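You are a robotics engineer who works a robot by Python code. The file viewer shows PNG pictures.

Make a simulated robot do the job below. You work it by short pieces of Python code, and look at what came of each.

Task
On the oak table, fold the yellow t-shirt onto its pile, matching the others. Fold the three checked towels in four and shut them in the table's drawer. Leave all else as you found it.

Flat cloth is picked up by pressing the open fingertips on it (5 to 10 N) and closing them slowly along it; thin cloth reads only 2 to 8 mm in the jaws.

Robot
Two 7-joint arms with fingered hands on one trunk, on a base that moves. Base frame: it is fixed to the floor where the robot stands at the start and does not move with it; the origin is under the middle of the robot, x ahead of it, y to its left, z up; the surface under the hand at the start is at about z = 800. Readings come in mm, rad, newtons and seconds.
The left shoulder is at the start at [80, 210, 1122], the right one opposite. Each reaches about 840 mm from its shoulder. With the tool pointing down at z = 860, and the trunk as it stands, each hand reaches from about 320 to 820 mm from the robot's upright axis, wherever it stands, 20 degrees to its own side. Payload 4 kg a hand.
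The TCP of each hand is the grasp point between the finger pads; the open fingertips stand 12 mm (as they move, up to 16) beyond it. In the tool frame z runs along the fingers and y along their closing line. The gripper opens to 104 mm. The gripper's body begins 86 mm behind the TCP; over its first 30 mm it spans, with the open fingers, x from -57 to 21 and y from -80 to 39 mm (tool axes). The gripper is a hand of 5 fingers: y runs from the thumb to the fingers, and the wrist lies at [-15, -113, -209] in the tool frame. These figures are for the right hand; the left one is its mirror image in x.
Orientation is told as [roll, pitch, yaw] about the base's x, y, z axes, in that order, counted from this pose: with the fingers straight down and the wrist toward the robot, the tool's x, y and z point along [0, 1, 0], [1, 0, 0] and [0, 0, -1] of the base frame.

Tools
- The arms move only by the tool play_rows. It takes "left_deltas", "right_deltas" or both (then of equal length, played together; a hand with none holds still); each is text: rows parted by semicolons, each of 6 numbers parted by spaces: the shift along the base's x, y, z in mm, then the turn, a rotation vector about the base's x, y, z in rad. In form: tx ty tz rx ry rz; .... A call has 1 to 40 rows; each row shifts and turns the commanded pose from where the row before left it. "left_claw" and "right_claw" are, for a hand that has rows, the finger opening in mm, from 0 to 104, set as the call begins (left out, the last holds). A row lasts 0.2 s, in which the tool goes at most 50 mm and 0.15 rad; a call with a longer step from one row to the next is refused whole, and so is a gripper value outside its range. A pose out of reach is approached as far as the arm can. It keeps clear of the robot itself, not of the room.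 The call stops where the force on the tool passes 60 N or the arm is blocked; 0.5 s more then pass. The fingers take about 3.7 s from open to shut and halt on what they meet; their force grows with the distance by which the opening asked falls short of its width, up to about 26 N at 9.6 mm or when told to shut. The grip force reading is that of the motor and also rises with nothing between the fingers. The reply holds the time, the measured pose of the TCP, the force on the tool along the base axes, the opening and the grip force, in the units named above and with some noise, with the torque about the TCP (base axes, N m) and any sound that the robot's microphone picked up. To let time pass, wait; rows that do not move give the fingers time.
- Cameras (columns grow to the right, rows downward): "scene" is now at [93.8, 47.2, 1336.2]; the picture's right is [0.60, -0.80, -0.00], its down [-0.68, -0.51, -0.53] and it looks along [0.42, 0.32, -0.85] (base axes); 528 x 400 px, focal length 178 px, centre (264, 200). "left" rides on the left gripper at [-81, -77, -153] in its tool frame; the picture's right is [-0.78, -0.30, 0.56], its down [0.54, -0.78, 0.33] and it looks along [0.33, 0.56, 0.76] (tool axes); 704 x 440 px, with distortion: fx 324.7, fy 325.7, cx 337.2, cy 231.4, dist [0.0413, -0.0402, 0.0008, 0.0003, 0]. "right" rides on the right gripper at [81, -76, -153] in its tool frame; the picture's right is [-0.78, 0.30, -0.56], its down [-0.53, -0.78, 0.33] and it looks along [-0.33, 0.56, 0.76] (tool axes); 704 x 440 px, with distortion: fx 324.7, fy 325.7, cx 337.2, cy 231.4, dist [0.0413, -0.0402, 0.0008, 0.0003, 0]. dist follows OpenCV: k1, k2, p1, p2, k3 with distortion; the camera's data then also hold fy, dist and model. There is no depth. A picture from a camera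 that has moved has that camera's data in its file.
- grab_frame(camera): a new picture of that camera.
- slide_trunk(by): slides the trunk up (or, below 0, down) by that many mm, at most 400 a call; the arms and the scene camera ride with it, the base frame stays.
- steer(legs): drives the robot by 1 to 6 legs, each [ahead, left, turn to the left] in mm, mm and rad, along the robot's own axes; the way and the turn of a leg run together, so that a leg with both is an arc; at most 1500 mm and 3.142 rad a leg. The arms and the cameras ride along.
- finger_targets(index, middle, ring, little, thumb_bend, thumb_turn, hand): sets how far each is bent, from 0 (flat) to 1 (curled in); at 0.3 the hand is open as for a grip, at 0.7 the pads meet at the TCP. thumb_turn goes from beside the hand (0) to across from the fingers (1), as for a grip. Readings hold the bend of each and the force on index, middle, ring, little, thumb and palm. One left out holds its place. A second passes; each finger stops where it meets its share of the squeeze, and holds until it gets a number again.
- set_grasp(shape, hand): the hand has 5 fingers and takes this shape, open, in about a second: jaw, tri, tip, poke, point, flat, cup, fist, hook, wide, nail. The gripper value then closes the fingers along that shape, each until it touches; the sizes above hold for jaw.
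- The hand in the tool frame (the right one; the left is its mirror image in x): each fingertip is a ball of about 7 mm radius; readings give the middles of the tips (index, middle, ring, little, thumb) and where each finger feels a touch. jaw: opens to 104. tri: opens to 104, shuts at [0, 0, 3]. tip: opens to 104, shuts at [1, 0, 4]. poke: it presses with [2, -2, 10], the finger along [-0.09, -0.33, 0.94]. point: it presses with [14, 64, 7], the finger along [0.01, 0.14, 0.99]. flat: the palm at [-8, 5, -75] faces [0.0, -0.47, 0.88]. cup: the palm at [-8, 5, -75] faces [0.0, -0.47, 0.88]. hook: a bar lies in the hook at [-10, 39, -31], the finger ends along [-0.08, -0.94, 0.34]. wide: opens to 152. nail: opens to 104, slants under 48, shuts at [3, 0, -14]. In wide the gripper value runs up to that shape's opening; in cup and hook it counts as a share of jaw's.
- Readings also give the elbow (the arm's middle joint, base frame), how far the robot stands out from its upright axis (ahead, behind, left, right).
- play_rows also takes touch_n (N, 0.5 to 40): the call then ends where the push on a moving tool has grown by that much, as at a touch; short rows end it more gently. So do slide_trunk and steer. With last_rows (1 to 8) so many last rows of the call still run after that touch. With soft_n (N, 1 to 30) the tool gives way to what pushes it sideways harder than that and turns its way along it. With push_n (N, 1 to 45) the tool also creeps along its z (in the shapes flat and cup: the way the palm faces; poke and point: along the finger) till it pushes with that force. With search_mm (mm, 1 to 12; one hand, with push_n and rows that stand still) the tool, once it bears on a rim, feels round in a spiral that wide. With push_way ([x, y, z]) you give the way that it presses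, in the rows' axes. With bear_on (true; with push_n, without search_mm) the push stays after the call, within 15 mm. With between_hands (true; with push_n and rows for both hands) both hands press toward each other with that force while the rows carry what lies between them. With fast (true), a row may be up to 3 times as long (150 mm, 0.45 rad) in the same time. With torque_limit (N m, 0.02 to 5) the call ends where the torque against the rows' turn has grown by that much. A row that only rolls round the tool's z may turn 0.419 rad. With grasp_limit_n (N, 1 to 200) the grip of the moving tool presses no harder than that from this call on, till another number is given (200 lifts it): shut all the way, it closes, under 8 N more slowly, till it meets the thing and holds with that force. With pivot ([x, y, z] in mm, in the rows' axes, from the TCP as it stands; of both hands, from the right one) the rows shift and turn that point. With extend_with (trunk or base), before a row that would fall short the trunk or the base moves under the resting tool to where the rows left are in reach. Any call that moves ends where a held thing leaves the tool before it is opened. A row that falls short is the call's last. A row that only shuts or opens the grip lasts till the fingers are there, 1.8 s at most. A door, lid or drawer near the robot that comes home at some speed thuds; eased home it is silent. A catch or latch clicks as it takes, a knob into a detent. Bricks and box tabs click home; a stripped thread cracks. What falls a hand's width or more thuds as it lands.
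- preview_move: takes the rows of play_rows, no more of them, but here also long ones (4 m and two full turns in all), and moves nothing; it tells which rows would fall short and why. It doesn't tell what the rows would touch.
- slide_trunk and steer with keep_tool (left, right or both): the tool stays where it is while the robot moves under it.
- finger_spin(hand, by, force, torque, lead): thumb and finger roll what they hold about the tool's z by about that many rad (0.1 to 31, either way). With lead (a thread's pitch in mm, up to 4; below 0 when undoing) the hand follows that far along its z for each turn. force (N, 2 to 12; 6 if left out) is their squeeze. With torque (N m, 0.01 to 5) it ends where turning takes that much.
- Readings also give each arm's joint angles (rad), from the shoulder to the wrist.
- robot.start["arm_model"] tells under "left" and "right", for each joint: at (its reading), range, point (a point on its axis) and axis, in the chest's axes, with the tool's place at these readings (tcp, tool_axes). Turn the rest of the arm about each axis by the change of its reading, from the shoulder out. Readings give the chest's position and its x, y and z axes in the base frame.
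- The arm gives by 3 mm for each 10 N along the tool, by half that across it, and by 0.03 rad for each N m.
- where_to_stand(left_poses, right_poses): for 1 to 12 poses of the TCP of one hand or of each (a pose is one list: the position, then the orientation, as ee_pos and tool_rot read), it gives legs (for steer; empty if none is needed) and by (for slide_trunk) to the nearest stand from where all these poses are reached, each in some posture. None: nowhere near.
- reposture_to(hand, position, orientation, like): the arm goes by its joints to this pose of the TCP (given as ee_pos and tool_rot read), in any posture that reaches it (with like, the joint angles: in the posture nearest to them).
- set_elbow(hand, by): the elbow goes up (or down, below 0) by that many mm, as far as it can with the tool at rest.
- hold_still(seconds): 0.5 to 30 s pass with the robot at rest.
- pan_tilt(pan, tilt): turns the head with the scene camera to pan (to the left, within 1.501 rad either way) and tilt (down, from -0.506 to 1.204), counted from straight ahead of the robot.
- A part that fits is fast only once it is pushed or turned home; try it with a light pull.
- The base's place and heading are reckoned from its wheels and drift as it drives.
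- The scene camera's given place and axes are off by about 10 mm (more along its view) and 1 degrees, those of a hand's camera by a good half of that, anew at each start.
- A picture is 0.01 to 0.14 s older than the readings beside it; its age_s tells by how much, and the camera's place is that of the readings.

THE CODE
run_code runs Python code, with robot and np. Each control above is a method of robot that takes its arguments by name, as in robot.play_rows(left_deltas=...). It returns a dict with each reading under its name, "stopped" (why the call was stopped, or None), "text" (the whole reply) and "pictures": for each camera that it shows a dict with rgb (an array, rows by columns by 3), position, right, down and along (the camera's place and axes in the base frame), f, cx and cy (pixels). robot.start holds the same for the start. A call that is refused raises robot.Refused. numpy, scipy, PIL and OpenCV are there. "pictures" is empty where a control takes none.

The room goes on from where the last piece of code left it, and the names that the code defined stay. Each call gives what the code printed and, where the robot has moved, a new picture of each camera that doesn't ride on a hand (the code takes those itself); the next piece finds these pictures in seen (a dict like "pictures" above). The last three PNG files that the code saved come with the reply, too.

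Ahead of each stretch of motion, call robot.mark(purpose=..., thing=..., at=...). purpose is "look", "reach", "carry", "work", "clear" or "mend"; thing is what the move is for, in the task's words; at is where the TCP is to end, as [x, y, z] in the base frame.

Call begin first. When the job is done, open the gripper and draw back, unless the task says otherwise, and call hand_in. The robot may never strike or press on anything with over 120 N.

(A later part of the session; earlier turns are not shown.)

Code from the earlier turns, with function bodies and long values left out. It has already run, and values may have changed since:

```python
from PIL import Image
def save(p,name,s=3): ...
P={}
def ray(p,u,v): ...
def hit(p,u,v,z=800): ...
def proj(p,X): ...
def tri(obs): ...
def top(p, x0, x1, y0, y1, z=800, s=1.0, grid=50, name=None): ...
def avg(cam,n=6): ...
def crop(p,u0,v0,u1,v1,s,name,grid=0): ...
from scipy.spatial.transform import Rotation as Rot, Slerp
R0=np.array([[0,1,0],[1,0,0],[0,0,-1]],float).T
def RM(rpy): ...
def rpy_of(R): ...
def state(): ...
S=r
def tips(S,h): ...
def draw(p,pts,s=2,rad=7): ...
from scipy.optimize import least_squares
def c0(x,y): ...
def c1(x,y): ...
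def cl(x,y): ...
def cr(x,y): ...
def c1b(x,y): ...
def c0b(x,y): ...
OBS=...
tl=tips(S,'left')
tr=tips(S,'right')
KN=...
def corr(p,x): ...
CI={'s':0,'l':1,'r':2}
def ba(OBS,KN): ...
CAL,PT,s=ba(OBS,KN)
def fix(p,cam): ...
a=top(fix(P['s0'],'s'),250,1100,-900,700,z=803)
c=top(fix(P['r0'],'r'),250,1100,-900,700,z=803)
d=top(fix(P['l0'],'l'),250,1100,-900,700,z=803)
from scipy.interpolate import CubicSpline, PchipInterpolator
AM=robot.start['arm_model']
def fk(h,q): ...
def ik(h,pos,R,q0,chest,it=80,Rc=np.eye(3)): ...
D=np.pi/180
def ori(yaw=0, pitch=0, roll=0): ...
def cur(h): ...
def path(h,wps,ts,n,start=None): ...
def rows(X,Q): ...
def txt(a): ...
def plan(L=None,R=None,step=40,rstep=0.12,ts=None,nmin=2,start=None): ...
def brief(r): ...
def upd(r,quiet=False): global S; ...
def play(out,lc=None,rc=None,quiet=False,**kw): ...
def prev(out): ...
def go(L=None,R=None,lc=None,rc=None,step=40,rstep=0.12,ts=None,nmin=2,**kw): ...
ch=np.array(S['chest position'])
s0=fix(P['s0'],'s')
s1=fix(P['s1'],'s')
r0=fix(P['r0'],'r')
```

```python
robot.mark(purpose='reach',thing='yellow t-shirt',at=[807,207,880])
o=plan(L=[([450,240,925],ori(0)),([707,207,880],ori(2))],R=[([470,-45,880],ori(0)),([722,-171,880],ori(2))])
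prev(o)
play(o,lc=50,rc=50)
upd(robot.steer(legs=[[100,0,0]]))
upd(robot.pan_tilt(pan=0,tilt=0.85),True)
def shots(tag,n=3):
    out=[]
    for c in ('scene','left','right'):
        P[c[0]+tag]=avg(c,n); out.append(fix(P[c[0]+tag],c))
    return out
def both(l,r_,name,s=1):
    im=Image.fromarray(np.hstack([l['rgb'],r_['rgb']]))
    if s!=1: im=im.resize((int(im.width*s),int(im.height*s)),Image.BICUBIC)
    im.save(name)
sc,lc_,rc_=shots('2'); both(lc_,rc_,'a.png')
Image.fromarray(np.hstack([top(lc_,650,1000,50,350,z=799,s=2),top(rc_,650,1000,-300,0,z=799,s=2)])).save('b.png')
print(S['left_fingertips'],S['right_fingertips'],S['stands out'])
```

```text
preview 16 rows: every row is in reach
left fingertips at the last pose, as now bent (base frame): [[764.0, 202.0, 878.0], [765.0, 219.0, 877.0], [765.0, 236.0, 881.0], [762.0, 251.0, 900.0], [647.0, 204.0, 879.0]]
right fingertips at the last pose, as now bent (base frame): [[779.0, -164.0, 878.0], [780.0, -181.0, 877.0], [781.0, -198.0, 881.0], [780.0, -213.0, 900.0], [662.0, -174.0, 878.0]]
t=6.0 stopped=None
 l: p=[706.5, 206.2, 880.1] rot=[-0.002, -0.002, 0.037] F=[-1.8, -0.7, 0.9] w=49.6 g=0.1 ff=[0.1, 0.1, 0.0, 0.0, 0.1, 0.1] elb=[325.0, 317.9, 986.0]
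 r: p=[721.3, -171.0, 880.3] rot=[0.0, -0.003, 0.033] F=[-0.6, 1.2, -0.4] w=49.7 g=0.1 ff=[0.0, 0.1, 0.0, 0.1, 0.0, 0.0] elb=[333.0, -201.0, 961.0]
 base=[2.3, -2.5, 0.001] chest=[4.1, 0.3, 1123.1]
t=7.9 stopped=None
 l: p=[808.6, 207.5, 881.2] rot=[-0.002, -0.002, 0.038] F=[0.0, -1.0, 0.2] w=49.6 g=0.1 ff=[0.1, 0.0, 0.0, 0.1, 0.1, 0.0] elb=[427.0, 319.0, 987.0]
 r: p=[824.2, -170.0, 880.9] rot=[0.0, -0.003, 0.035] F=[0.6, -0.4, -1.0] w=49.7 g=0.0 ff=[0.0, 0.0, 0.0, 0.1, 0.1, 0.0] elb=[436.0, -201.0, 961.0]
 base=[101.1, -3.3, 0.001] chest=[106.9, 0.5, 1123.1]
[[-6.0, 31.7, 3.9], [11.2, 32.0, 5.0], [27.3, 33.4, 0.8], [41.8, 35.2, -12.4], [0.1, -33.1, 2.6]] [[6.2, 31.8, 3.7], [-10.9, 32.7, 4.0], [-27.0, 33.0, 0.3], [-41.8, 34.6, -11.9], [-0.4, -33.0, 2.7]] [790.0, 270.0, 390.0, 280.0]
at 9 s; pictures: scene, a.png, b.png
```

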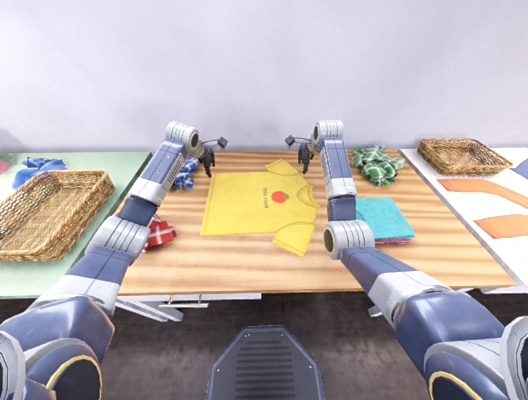

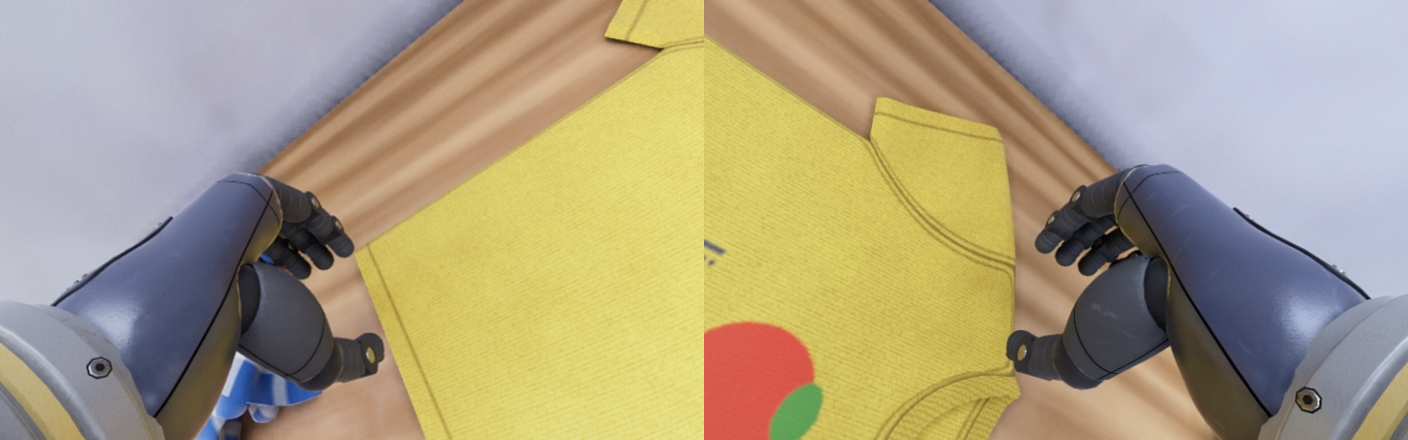

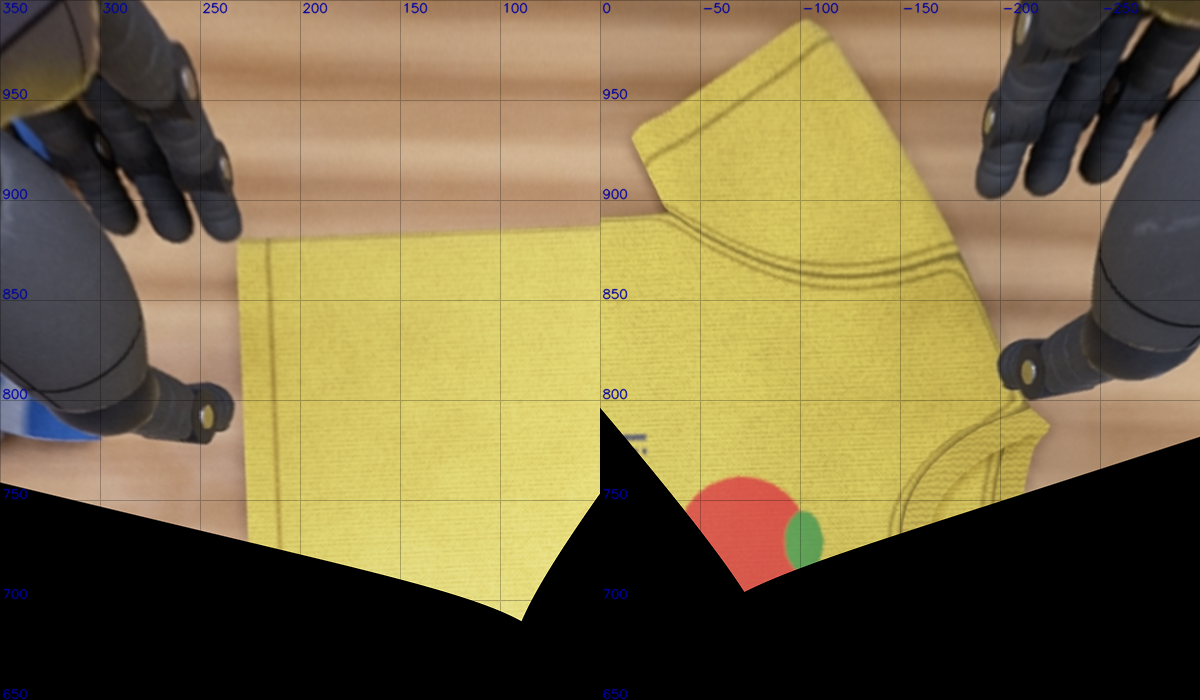

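```python
robot.mark(purpose='reach',thing='yellow t-shirt',at=[807,207,810])
go(L=[([807,206,817],ori(2))],R=[([822,-171,817],ori(2))],step=25)
Z='0 0 0 0 0 0'
def still(n): return '; '.join([Z]*n)
r=upd(robot.play_rows(left_deltas=still(5),right_deltas=still(5),push_n=7))
sc,lc_,rc_=shots('3',1); both(lc_,rc_,'a.png')
```

```text
t=10.2 stopped=None
 l: p=[806.6, 205.7, 817.4] rot=[0.0, -0.002, 0.038] F=[-0.3, -0.5, 1.1] w=49.6 g=0.1 ff=[0.0, 0.0, 0.1, 0.1, 0.0, 0.1] elb=[412.0, 312.0, 958.0]
 r: p=[821.6, -171.5, 817.2] rot=[0.0, -0.003, 0.035] F=[0.6, 0.9, 0.1] w=49.7 g=0.1 ff=[0.0, 0.0, 0.1, 0.1, 0.0, 0.0] elb=[418.0, -202.0, 936.0]
 base=[101.0, -3.3, 0.001] chest=[107.0, 0.4, 1123.2]
t=11.7 stopped=None
 l: p=[807.1, 205.6, 812.0] rot=[-0.002, -0.007, 0.038] F=[-0.4, -0.8, 6.3] w=49.8 g=0.2 ff=[0.1, 0.1, 0.1, 0.0, 0.0, 0.0] elb=[412.0, 310.1, 956.0]
 r: p=[822.6, -170.8, 812.7] rot=[0.0, -0.007, 0.035] F=[-0.1, -0.6, 8.0] w=49.8 g=0.0 ff=[0.0, 0.1, 0.0, 0.0, 0.0, 0.0] elb=[419.0, -202.0, 936.0]
 base=[101.0, -3.3, 0.001] chest=[104.7, 0.5, 1123.2]
at 12 s; pictures: scene, a.png
```

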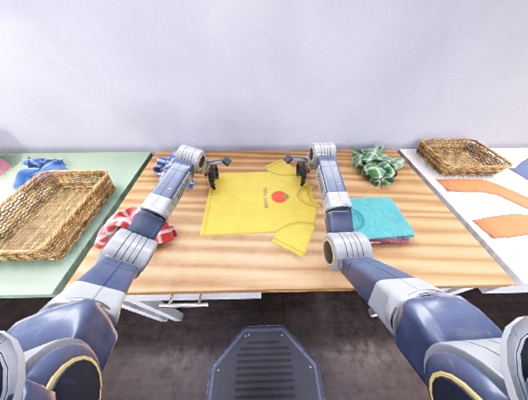

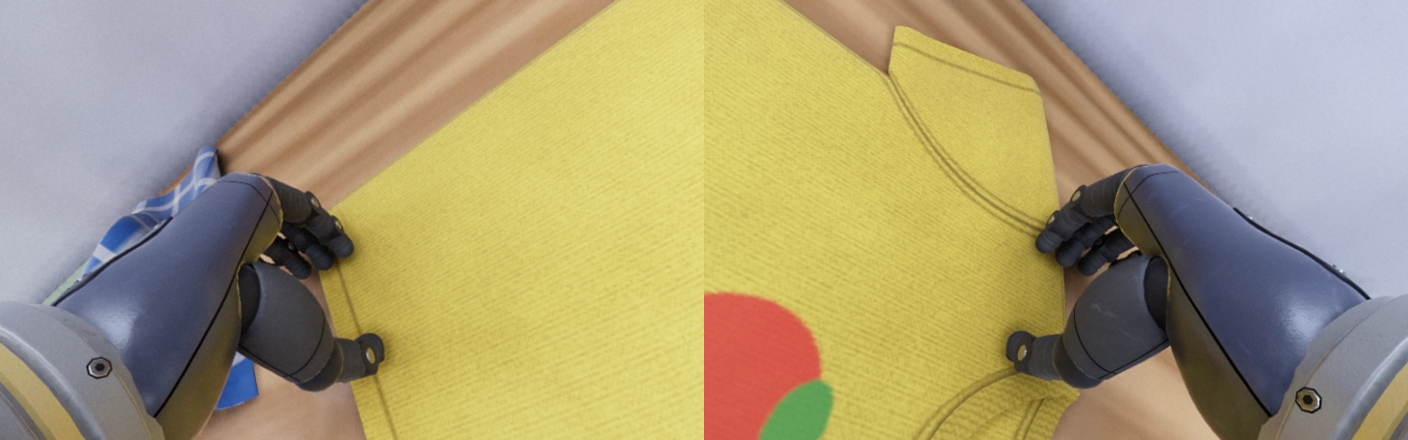

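```python
r=upd(robot.play_rows(left_deltas=still(11),right_deltas=still(11),left_claw=0,right_claw=0,push_n=7))
print(S['left_fingertips'],S['right_fingertips'])
sc,lc_,rc_=shots('4',1); both(lc_,rc_,'a.png')
crop(lc_,220,160,480,400,3,'b.png');crop(rc_,220,160,480,400,3,'c.png')
```

```text
t=16.2 stopped=None
 l: p=[807.3, 205.4, 812.5] rot=[-0.003, -0.007, 0.038] F=[-0.9, -1.0, 6.9] w=0.0 g=26.2 ff=[0.0, 0.0, 0.0, 0.0, 0.0, 0.0] elb=[412.0, 310.0, 957.0]
 r: p=[822.0, -171.2, 813.0] rot=[0.0, -0.009, 0.035] F=[-0.8, -0.8, 6.9] w=0.0 g=25.7 ff=[0.1, 0.1, 0.1, 0.1, 0.0, 0.1] elb=[418.0, -202.0, 936.0]
 base=[101.0, -3.3, 0.001] chest=[104.4, 0.3, 1123.2]
[[-7.3, 4.1, 5.5], [10.9, 3.9, 4.4], [27.7, -0.5, 0.3], [43.3, 0.7, -12.2], [-0.4, -10.2, 2.8]] [[6.1, 1.8, 3.5], [-10.4, 3.0, 5.1], [-27.1, -0.4, 1.2], [-43.8, 0.9, -11.8], [0.1, -12.6, 3.1]]
at 16 s; pictures: scene, a.png, b.png, c.png
```

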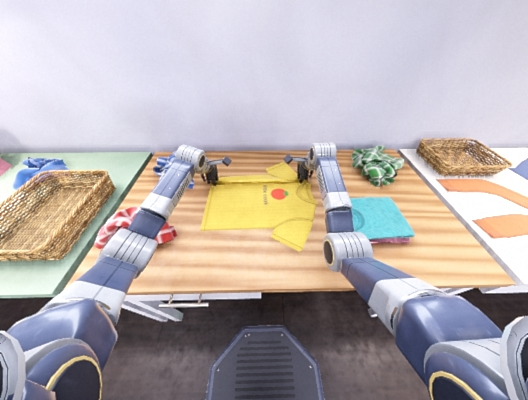

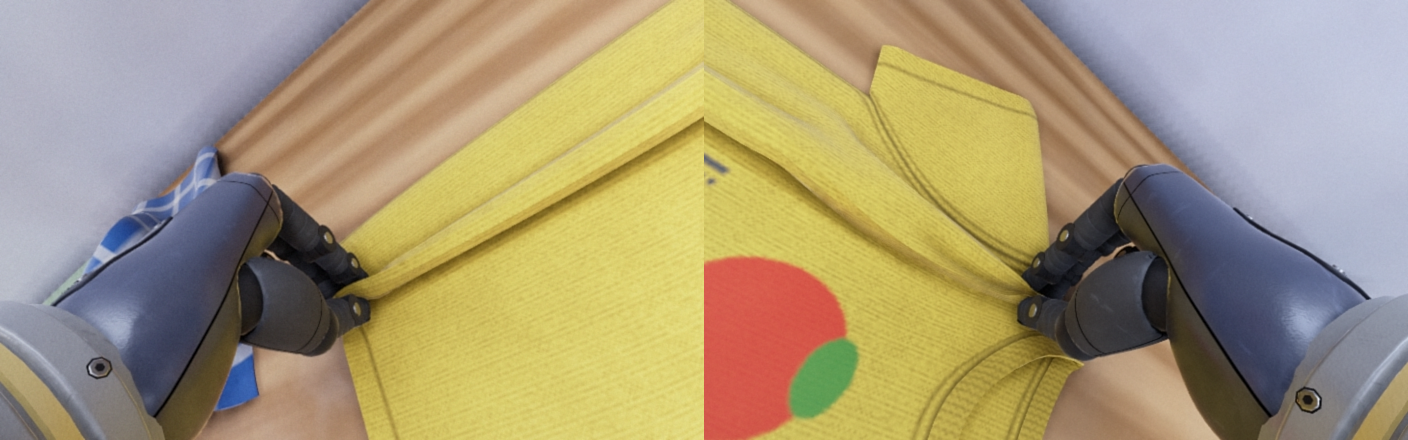

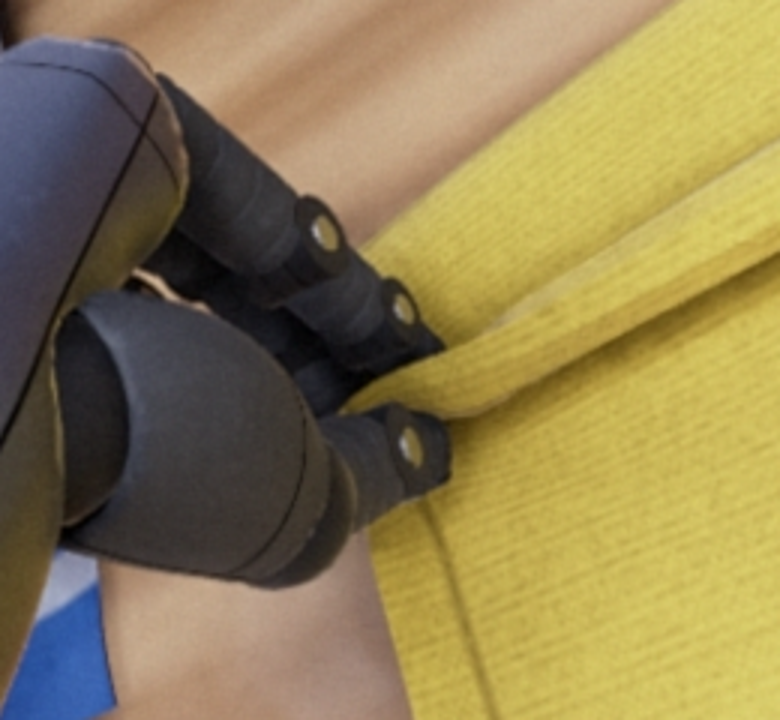

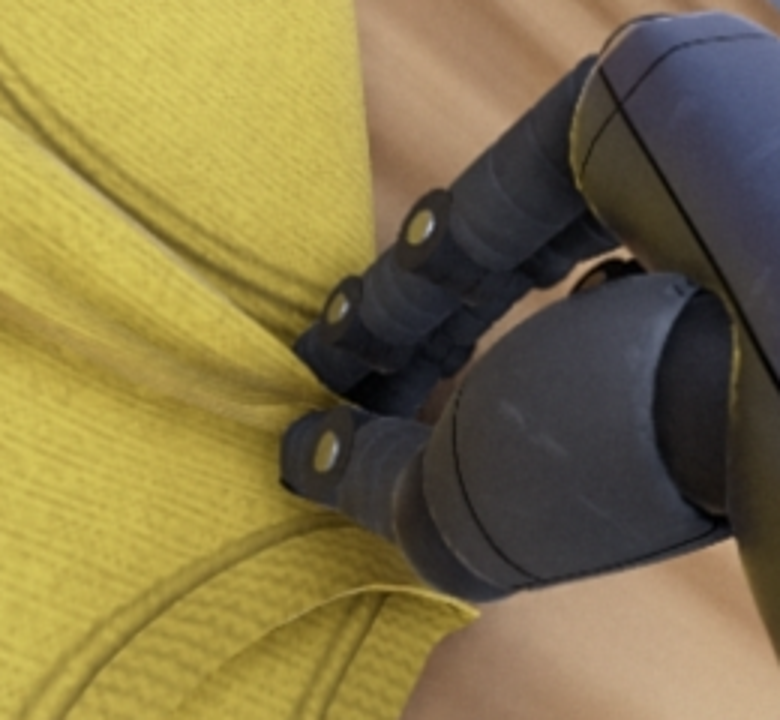

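```python
robot.mark(purpose='work',thing='yellow t-shirt',at=[815,207,930])
go(L=[([812,206,930],ori(2,10))],R=[([824,-171,930],ori(2,10))],step=20)
sc,lc_,rc_=shots('5',1); both(lc_,rc_,'a.png'); crop(sc,150,100,380,280,6,'b.png')
```

```text
t=18.3 stopped=None
 l: p=[811.7, 206.9, 925.3] rot=[0.004, -0.164, 0.037] F=[-1.2, -2.0, 0.0] w=0.0 g=25.9 ff=[0.1, 0.0, 0.1, 0.0, 0.0, 0.0] elb=[418.0, 328.0, 978.0]
 r: p=[823.8, -171.0, 924.5] rot=[0.0, -0.168, 0.033] F=[-0.8, 1.1, -1.6] w=0.0 g=26.2 ff=[0.0, 0.0, 0.0, 0.0, 0.0, 0.0] elb=[425.0, -202.0, 945.0]
 base=[101.0, -3.3, 0.001] chest=[107.0, 0.5, 1123.0]
at 18 s; pictures: scene, a.png, b.png
```

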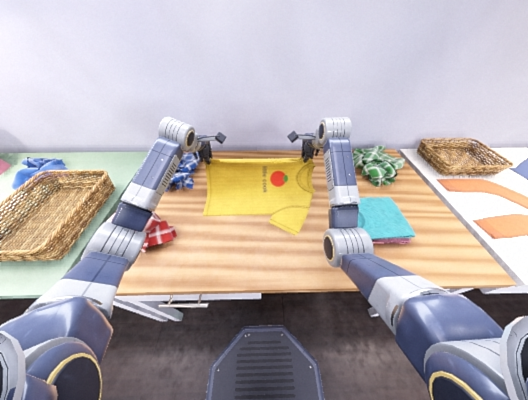

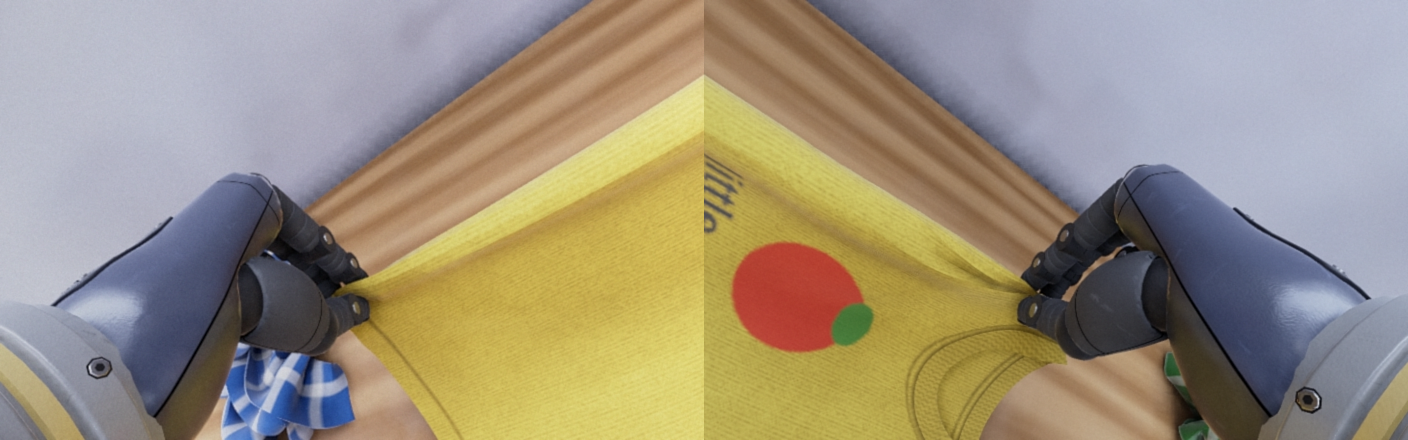

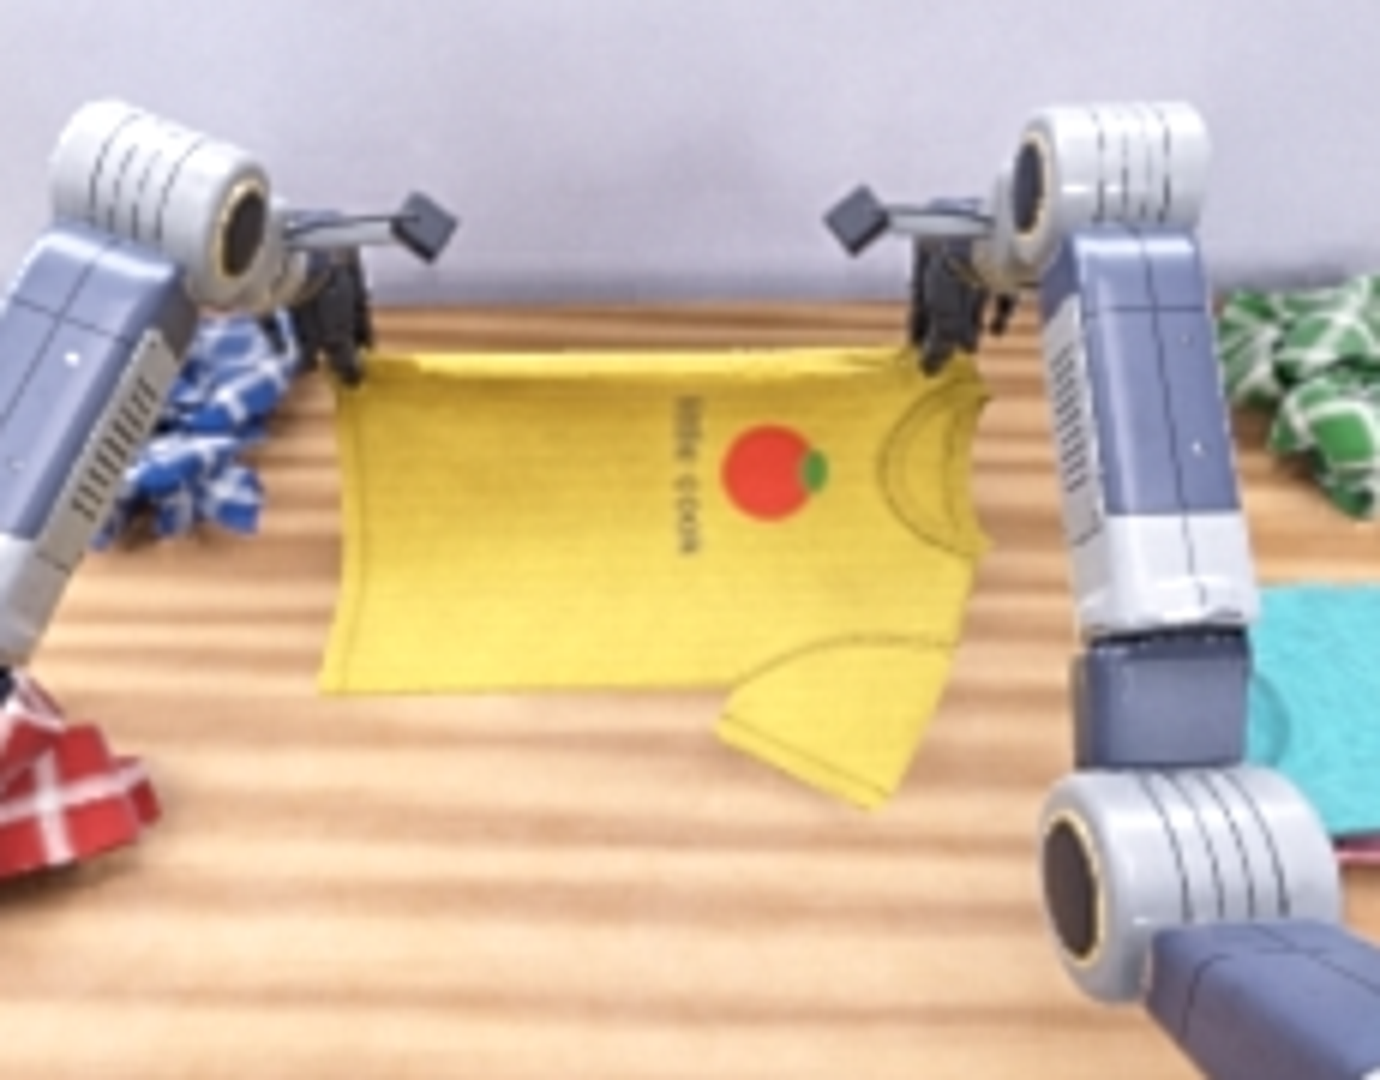

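```python
robot.mark(purpose='work',thing='yellow t-shirt',at=[855,207,1175])
o=plan(L=[([855,207,1175],ori(0,35))],R=[([855,-171,1175],ori(0,35))],step=25)
prev(o); play(o)
sc,lc_,rc_=shots('6',1); both(lc_,rc_,'a.png'); crop(sc,150,20,380,240,5,'b.png',10)
```

```text
preview 11 rows: every row is in reach
left fingertips at the last pose, as now bent (base frame): [[862.0, 199.0, 1174.0], [861.0, 217.0, 1175.0], [856.0, 233.0, 1175.0], [849.0, 249.0, 1186.0], [849.0, 207.0, 1168.0]]
right fingertips at the last pose, as now bent (base frame): [[860.0, -165.0, 1173.0], [860.0, -181.0, 1172.0], [856.0, -198.0, 1174.0], [849.0, -214.0, 1185.0], [846.0, -171.0, 1165.0]]
t=21.1 stopped=None
 l: p=[855.9, 205.9, 1175.7] rot=[0.002, -0.616, -0.002] F=[-1.5, -0.1, 0.6] w=0.0 g=26.1 ff=[0.0, 0.1, 0.0, 0.0, 0.0, 0.0] elb=[453.0, 331.0, 1073.0]
 r: p=[855.0, -171.3, 1174.4] rot=[-0.003, -0.609, 0.005] F=[-1.3, 0.9, -2.5] w=0.0 g=25.9 ff=[0.0, 0.0, 0.1, 0.1, 0.0, 0.0] elb=[470.0, -198.0, 1034.0]
 base=[101.0, -3.3, 0.001] chest=[107.2, 0.4, 1123.4]
at 21 s; pictures: scene, a.png, b.png
```

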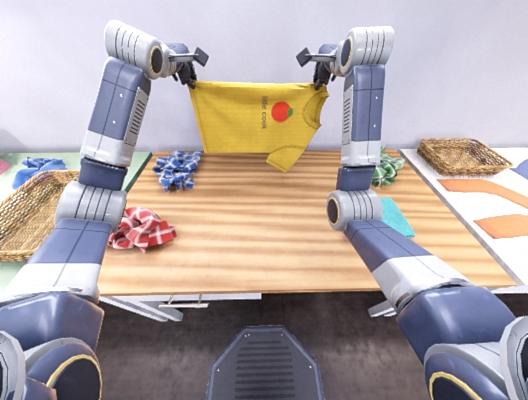

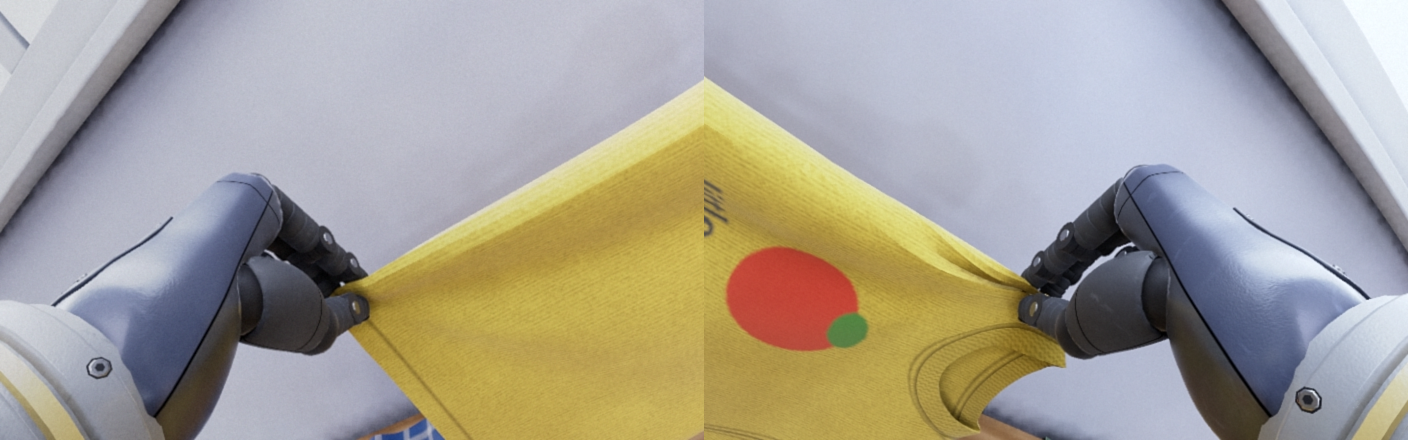

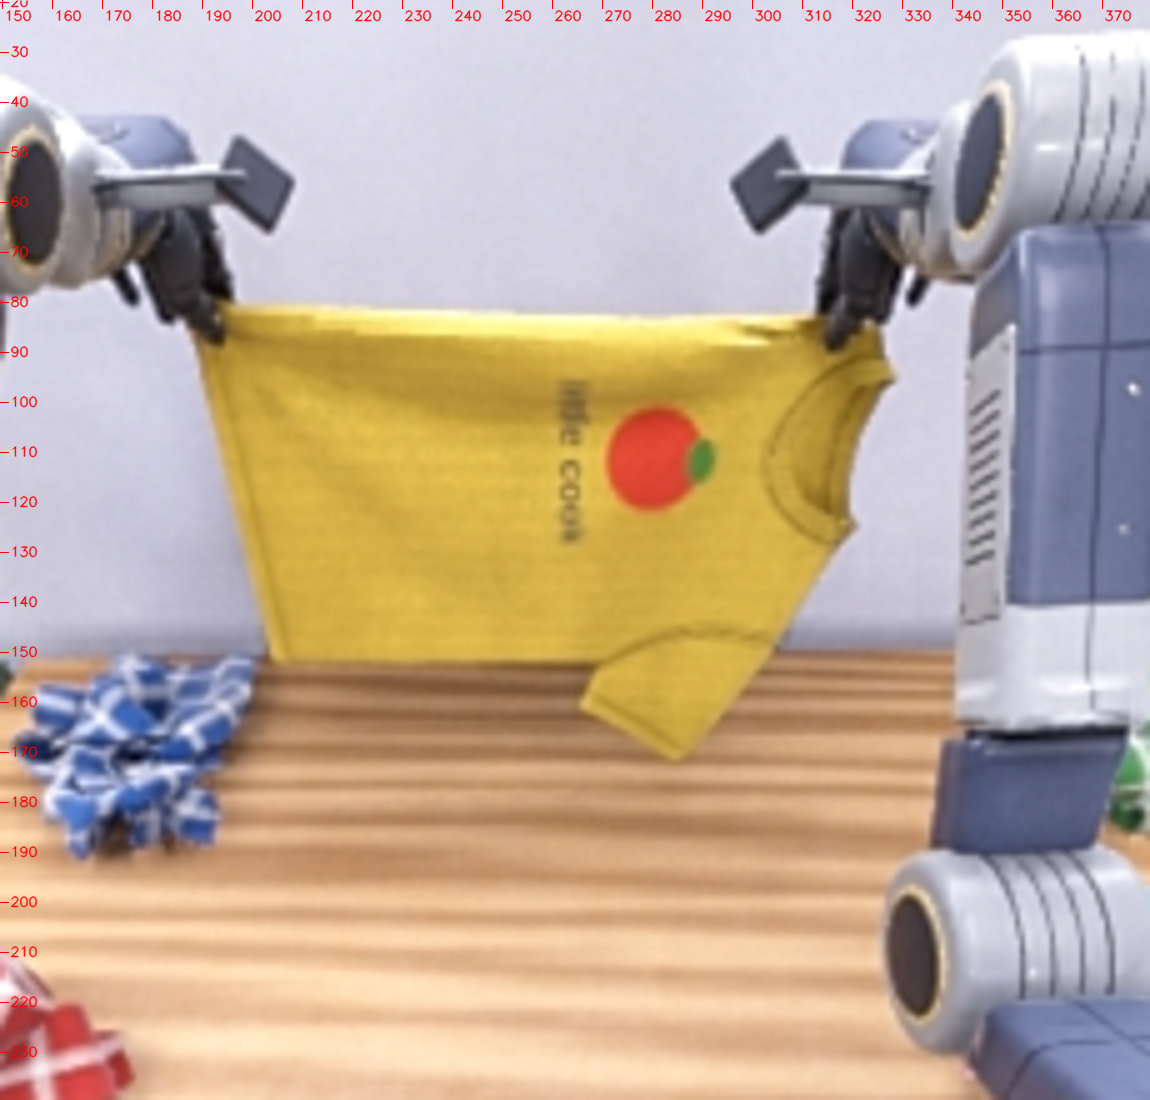

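```python
robot.mark(purpose='work',thing='yellow t-shirt',at=[495,207,826])
W=[(848,1135,35),(690,975,32),(560,858,28),(495,826,25)]
o=plan(L=[([x,207,z],ori(0,p)) for x,z,p in W],R=[([x,-171,z],ori(0,p)) for x,z,p in W],step=22)
pv=prev(o)
if 'every row is in reach' in pv['text']:
    play(o)
    sc,lc_,rc_=shots('7',2); both(lc_,rc_,'a.png'); top(sc,380,950,-350,350,z=805,s=2,name='b.png')
```

```text
preview 28 rows: every row is in reach
left fingertips at the last pose, as now bent (base frame): [[501.0, 200.0, 823.0], [500.0, 218.0, 824.0], [495.0, 234.0, 825.0], [490.0, 250.0, 837.0], [487.0, 207.0, 819.0]]
right fingertips at the last pose, as now bent (base frame): [[500.0, -165.0, 824.0], [501.0, -181.0, 823.0], [496.0, -198.0, 825.0], [491.0, -214.0, 838.0], [486.0, -170.0, 819.0]]
t=28.1 stopped=None
 l: p=[494.1, 206.9, 826.3] rot=[0.0, -0.44, 0.002] F=[-0.7, -1.5, 0.5] w=0.0 g=26.2 ff=[0.0, 0.0, 0.0, 0.1, 0.1, 0.0] elb=[26.0, 145.0, 875.0]
 r: p=[494.7, -170.7, 826.9] rot=[0.005, -0.436, -0.004] F=[1.4, 1.0, 0.0] w=0.0 g=26.2 ff=[0.0, 0.0, 0.0, 0.0, 0.0, 0.0] elb=[21.0, -224.0, 871.0]
 base=[101.0, -3.3, 0.001] chest=[103.5, 0.0, 1123.4]
at 28 s; pictures: scene, a.png, b.png
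```

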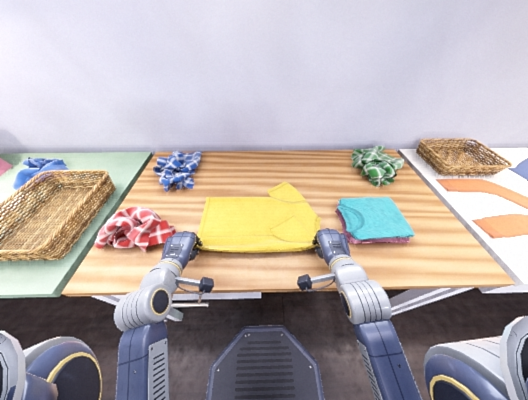

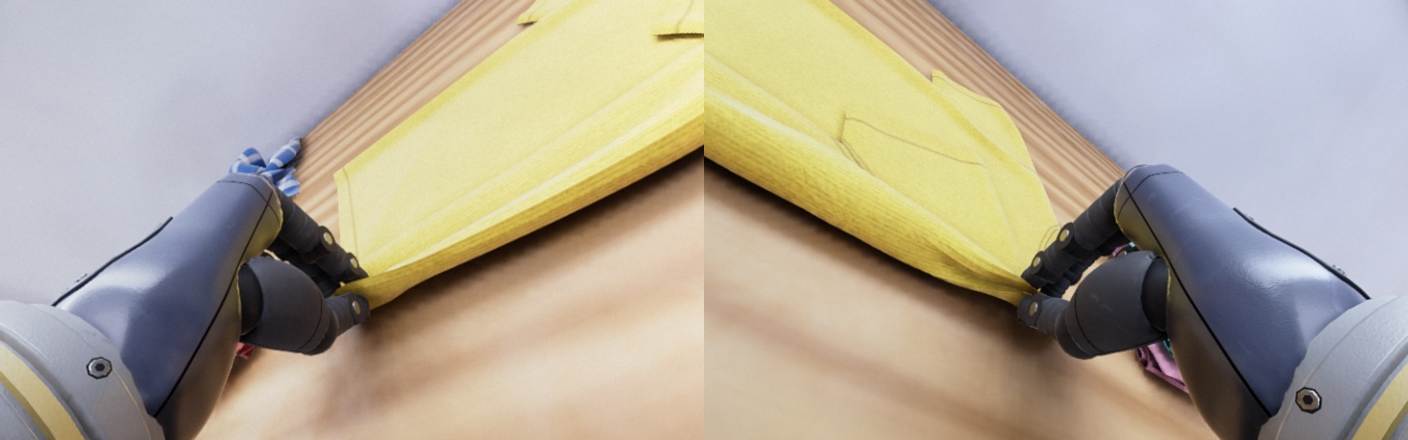

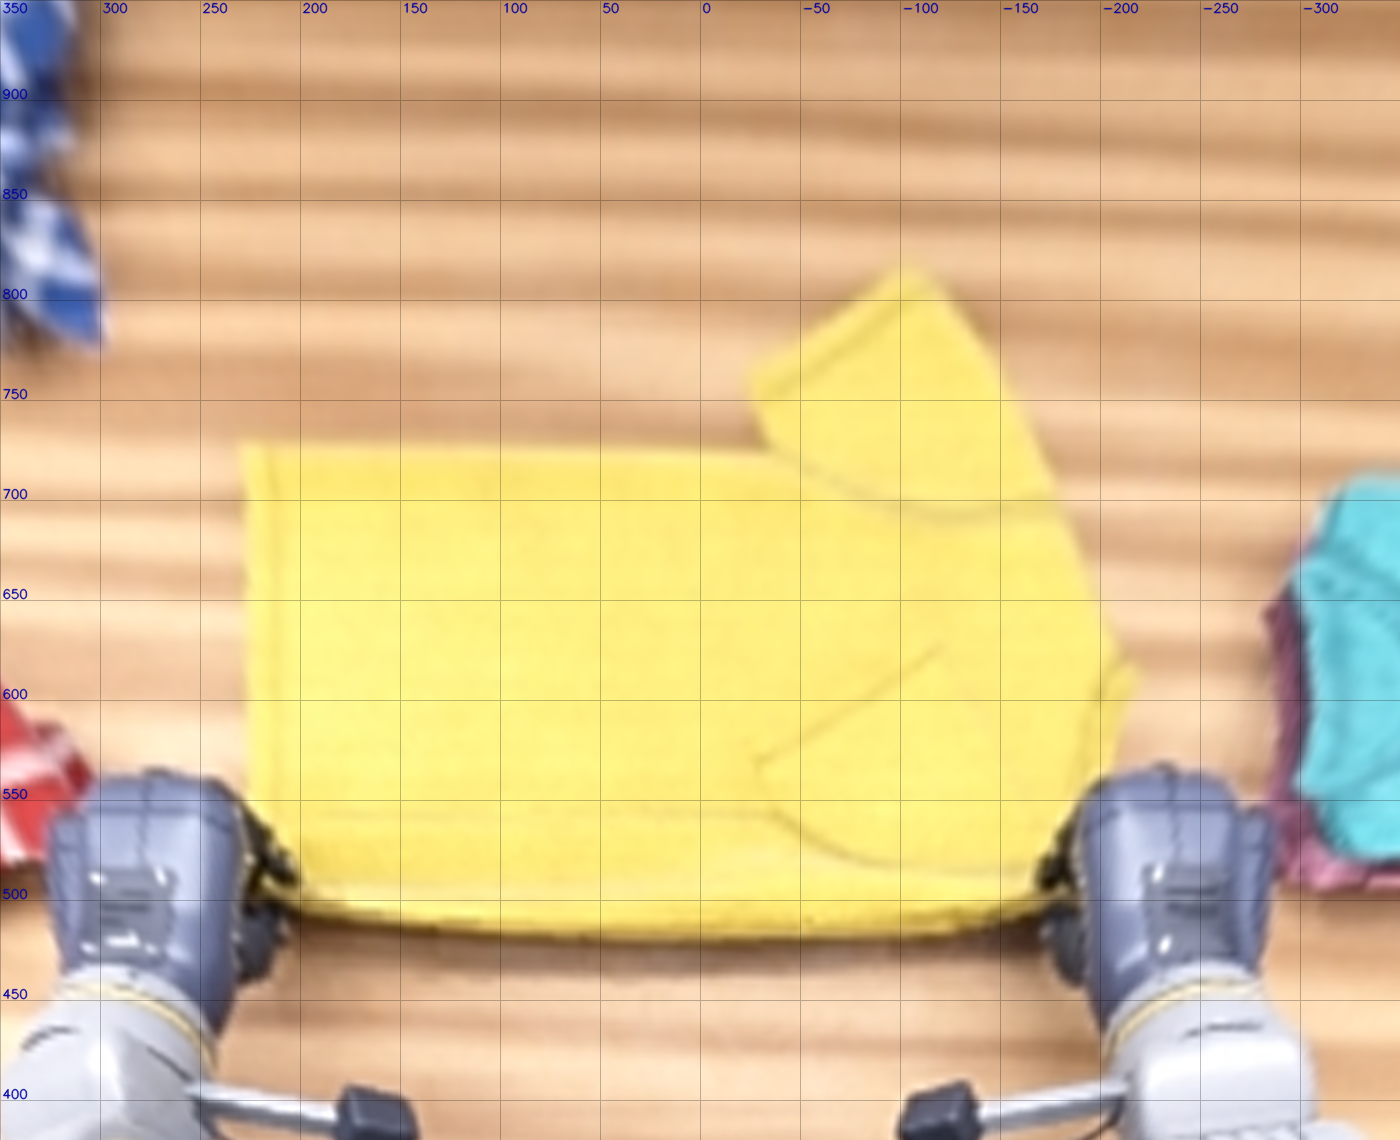

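```python
robot.mark(purpose='clear',thing='yellow t-shirt',at=[480,235,845])
upd(robot.play_rows(left_deltas=still(1),right_deltas=still(1),left_claw=36,right_claw=36))
robot.mark(purpose='reach',thing='yellow t-shirt',at=[715,208,865])
o=plan(L=[([482,232,842],ori(0,25)),([520,232,890],ori(0,20)),([715,208,865],ori(0,0))],R=[([482,-198,842],ori(0,25)),([520,-195,890],ori(0,20)),([790,-100,865],ori(0,0))],step=35)
play(o)
sc,lc_,rc_=shots('8',2); both(lc_,rc_,'a.png'); top(sc,380,950,-350,350,z=805,s=2,name='b.png')
Image.fromarray(np.hstack([top(lc_,550,900,0,300,z=802,s=2),top(rc_,550,900,-250,50,z=802,s=2)])).save('c.png')
```

```text
t=29.3 stopped=None
 l: p=[494.1, 206.9, 826.2] rot=[0.0, -0.438, 0.002] F=[-0.9, -1.1, 0.5] w=35.1 g=0.2 ff=[0.0, 0.0, 0.1, 0.1, 0.0, 0.0] elb=[27.0, 145.0, 875.0]
 r: p=[494.6, -170.8, 826.8] rot=[0.005, -0.436, -0.004] F=[1.3, 0.7, -0.1] w=35.6 g=0.1 ff=[0.1, 0.0, 0.0, 0.0, 0.1, 0.0] elb=[21.0, -224.0, 871.0]
 base=[101.0, -3.3, 0.001] chest=[103.4, 0.0, 1123.4]
t=33.2 stopped=None
 l: p=[715.5, 208.5, 864.7] rot=[-0.005, 0.002, -0.003] F=[-1.4, -1.3, 1.3] w=34.9 g=0.1 ff=[0.0, 0.0, 0.1, 0.0, 0.0, 0.0] elb=[366.0, 252.0, 888.0]
 r: p=[791.3, -100.3, 864.2] rot=[0.0, 0.002, 0.005] F=[-0.2, 1.4, -0.5] w=35.7 g=0.1 ff=[0.0, 0.1, 0.0, 0.0, 0.1, 0.0] elb=[413.0, -159.0, 935.0]
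 base=[101.0, -3.3, 0.001] chest=[106.5, 0.6, 1122.6]
at 33 s; pictures: scene, a.png, b.png, c.png
```

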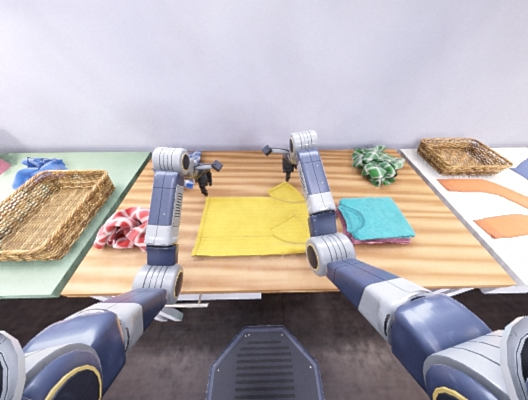

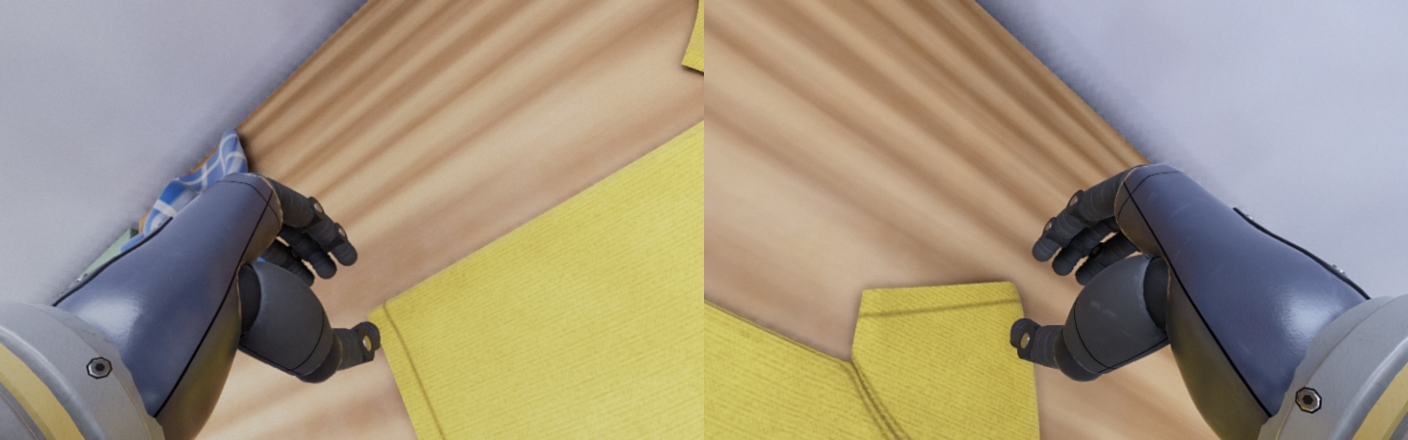

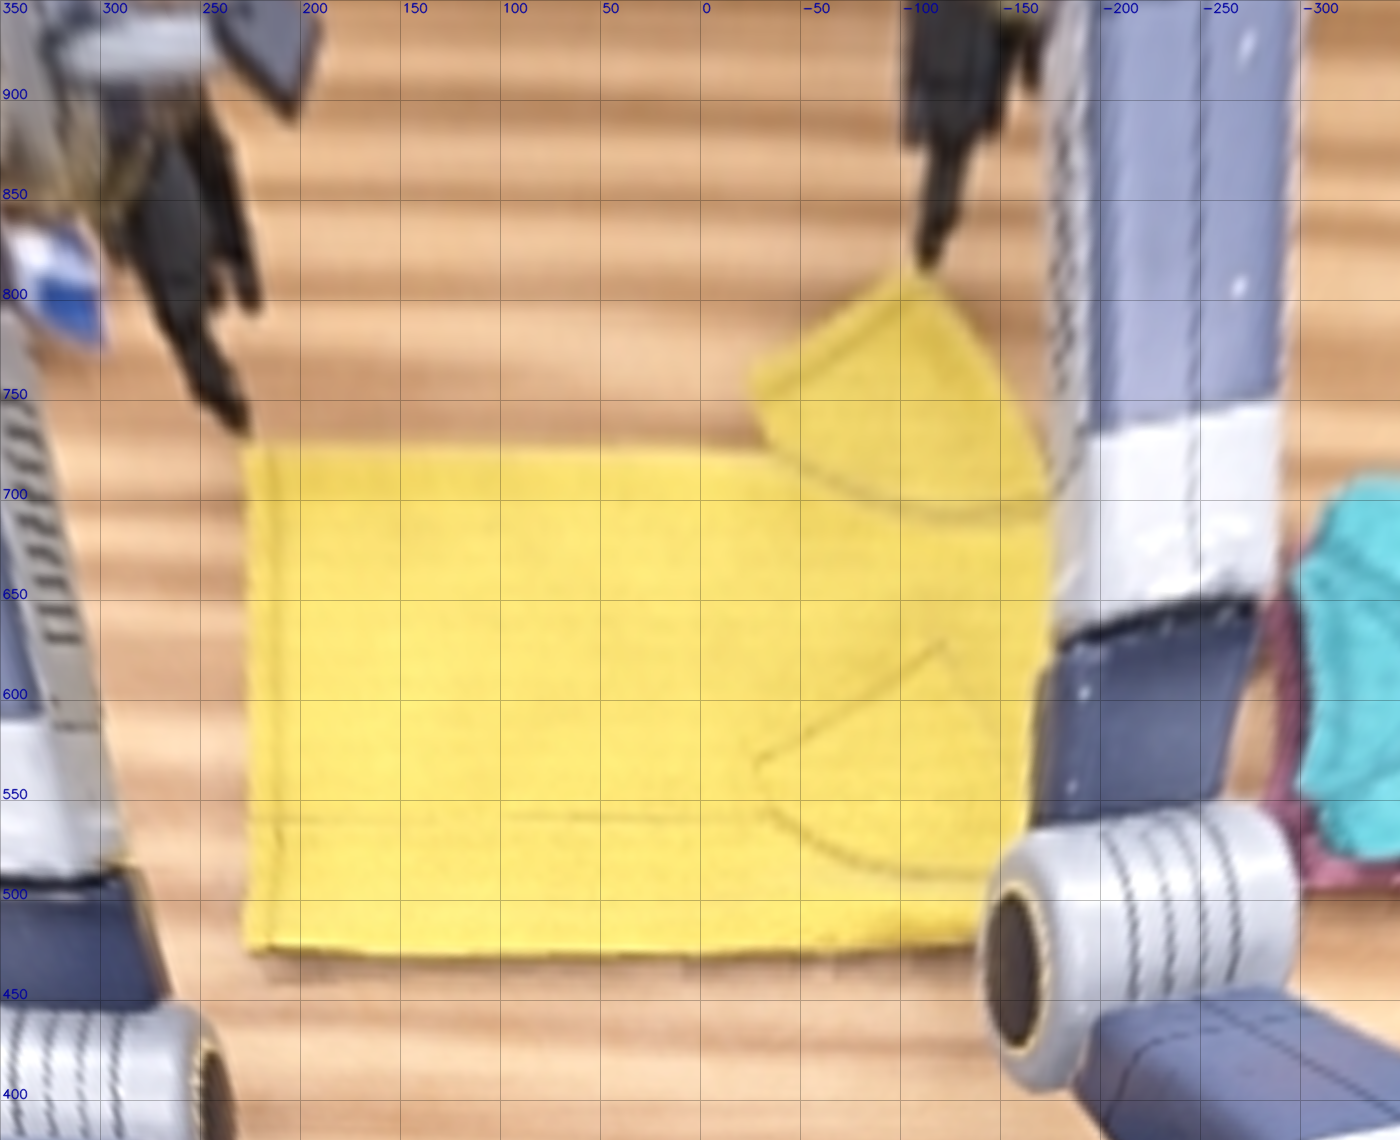

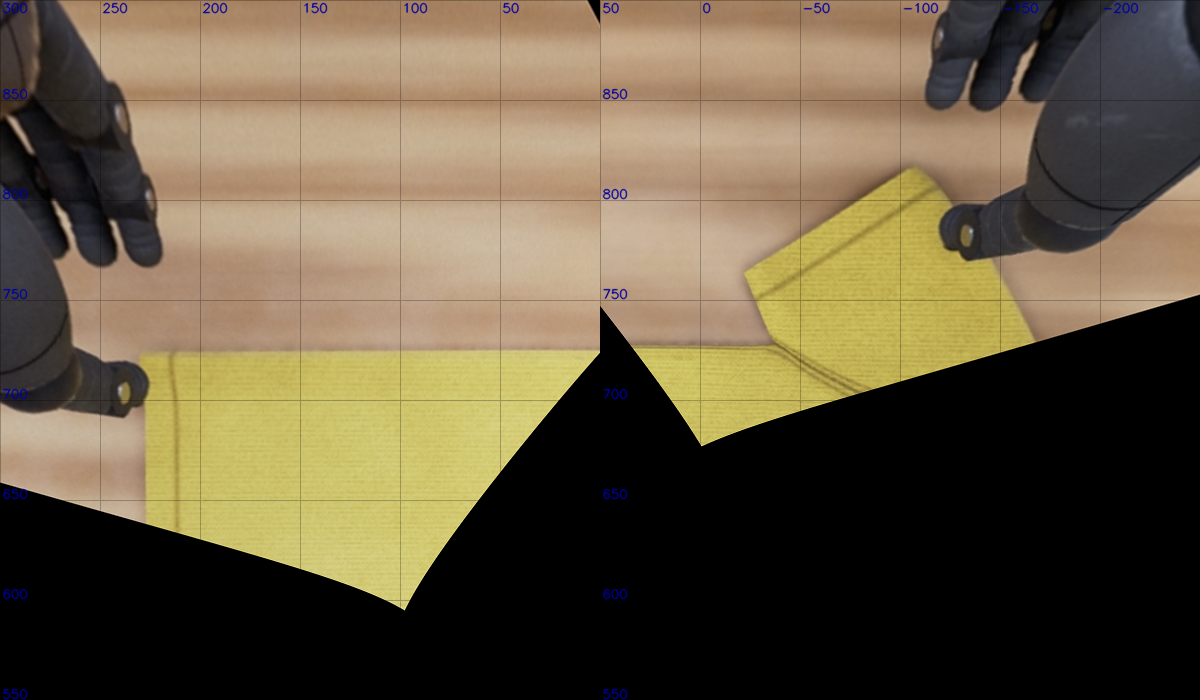

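```python
robot.mark(purpose='reach',thing='yellow t-shirt',at=[708,207,812])
upd(robot.slide_trunk(by=80,keep_tool='both'))
go(L=[([708,207,817],ori(0))],R=[([784,-100,817],ori(0))],step=25)
def pinch(hands=('left','right'),n=7,pre=4,quiet=True):
    a={h+'_deltas':still(pre) for h in hands}
    r=upd(robot.play_rows(**a,push_n=n),quiet)
    print('pressed',[(r[h+'_ee_pos'],r[h+'_ft_force']) for h in hands])
    a={h+'_deltas':still(2) for h in hands}; a.update({h+'_claw':0 for h in hands})
    return upd(robot.play_rows(**a,push_n=n))
pinch()
sc,lc_,rc_=shots('9',2); both(lc_,rc_,'a.png'); top(sc,380,950,-350,350,z=805,s=2,name='b.png')
```

```text
t=35.0 stopped=None
 l: p=[715.4, 208.8, 863.7] rot=[-0.005, 0.002, -0.003] F=[-1.3, -1.2, 1.0] w=34.9 g=0.1 ff=[0.0, 0.0, 0.1, 0.1, 0.1, 0.0] elb=[330.0, 247.0, 942.0]
 r: p=[791.3, -100.6, 863.5] rot=[0.0, 0.004, 0.005] F=[0.8, -0.4, -0.7] w=35.7 g=0.2 ff=[0.0, 0.0, 0.0, 0.1, 0.0, 0.1] elb=[391.0, -163.0, 989.0]
 base=[101.0, -3.3, 0.001] chest=[106.6, 0.6, 1201.2]
t=35.7 stopped=None
 l: p=[708.0, 207.3, 817.7] rot=[0.004, 0.004, -0.003] F=[-1.5, -0.2, 0.3] w=34.9 g=0.1 ff=[0.0, 0.0, 0.1, 0.0, 0.0, 0.0] elb=[309.0, 243.0, 930.0]
 r: p=[783.6, -99.7, 817.6] rot=[0.0, -0.003, -0.003] F=[0.7, 0.6, 1.8] w=35.7 g=0.0 ff=[0.1, 0.0, 0.0, 0.0, 0.0, 0.0] elb=[375.0, -165.0, 974.0]
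 base=[101.0, -3.3, 0.001] chest=[106.6, 0.5, 1201.2]
pressed [([708.3, 206.8, 812.2], [-2.0, 0.1, 6.6]), ([783.4, -99.7, 813.0], [0.4, -0.8, 1.5])]
t=39.4 stopped=None
 l: p=[708.2, 207.5, 812.3] rot=[0.004, -0.002, -0.002] F=[-1.3, 0.5, 5.8] w=0.0 g=26.1 ff=[0.0, 0.0, 0.1, 0.0, 0.0, 0.1] elb=[308.0, 242.0, 930.0]
 r: p=[784.2, -100.1, 812.7] rot=[0.0, -0.007, -0.003] F=[-2.9, -1.4, 6.0] w=0.0 g=25.8 ff=[0.0, 0.0, 0.0, 0.1, 0.1, 0.0] elb=[375.0, -165.0, 974.0]
 base=[101.1, -3.3, 0.001] chest=[104.5, 0.5, 1201.2]
at 39 s; pictures: scene, a.png, b.png
```

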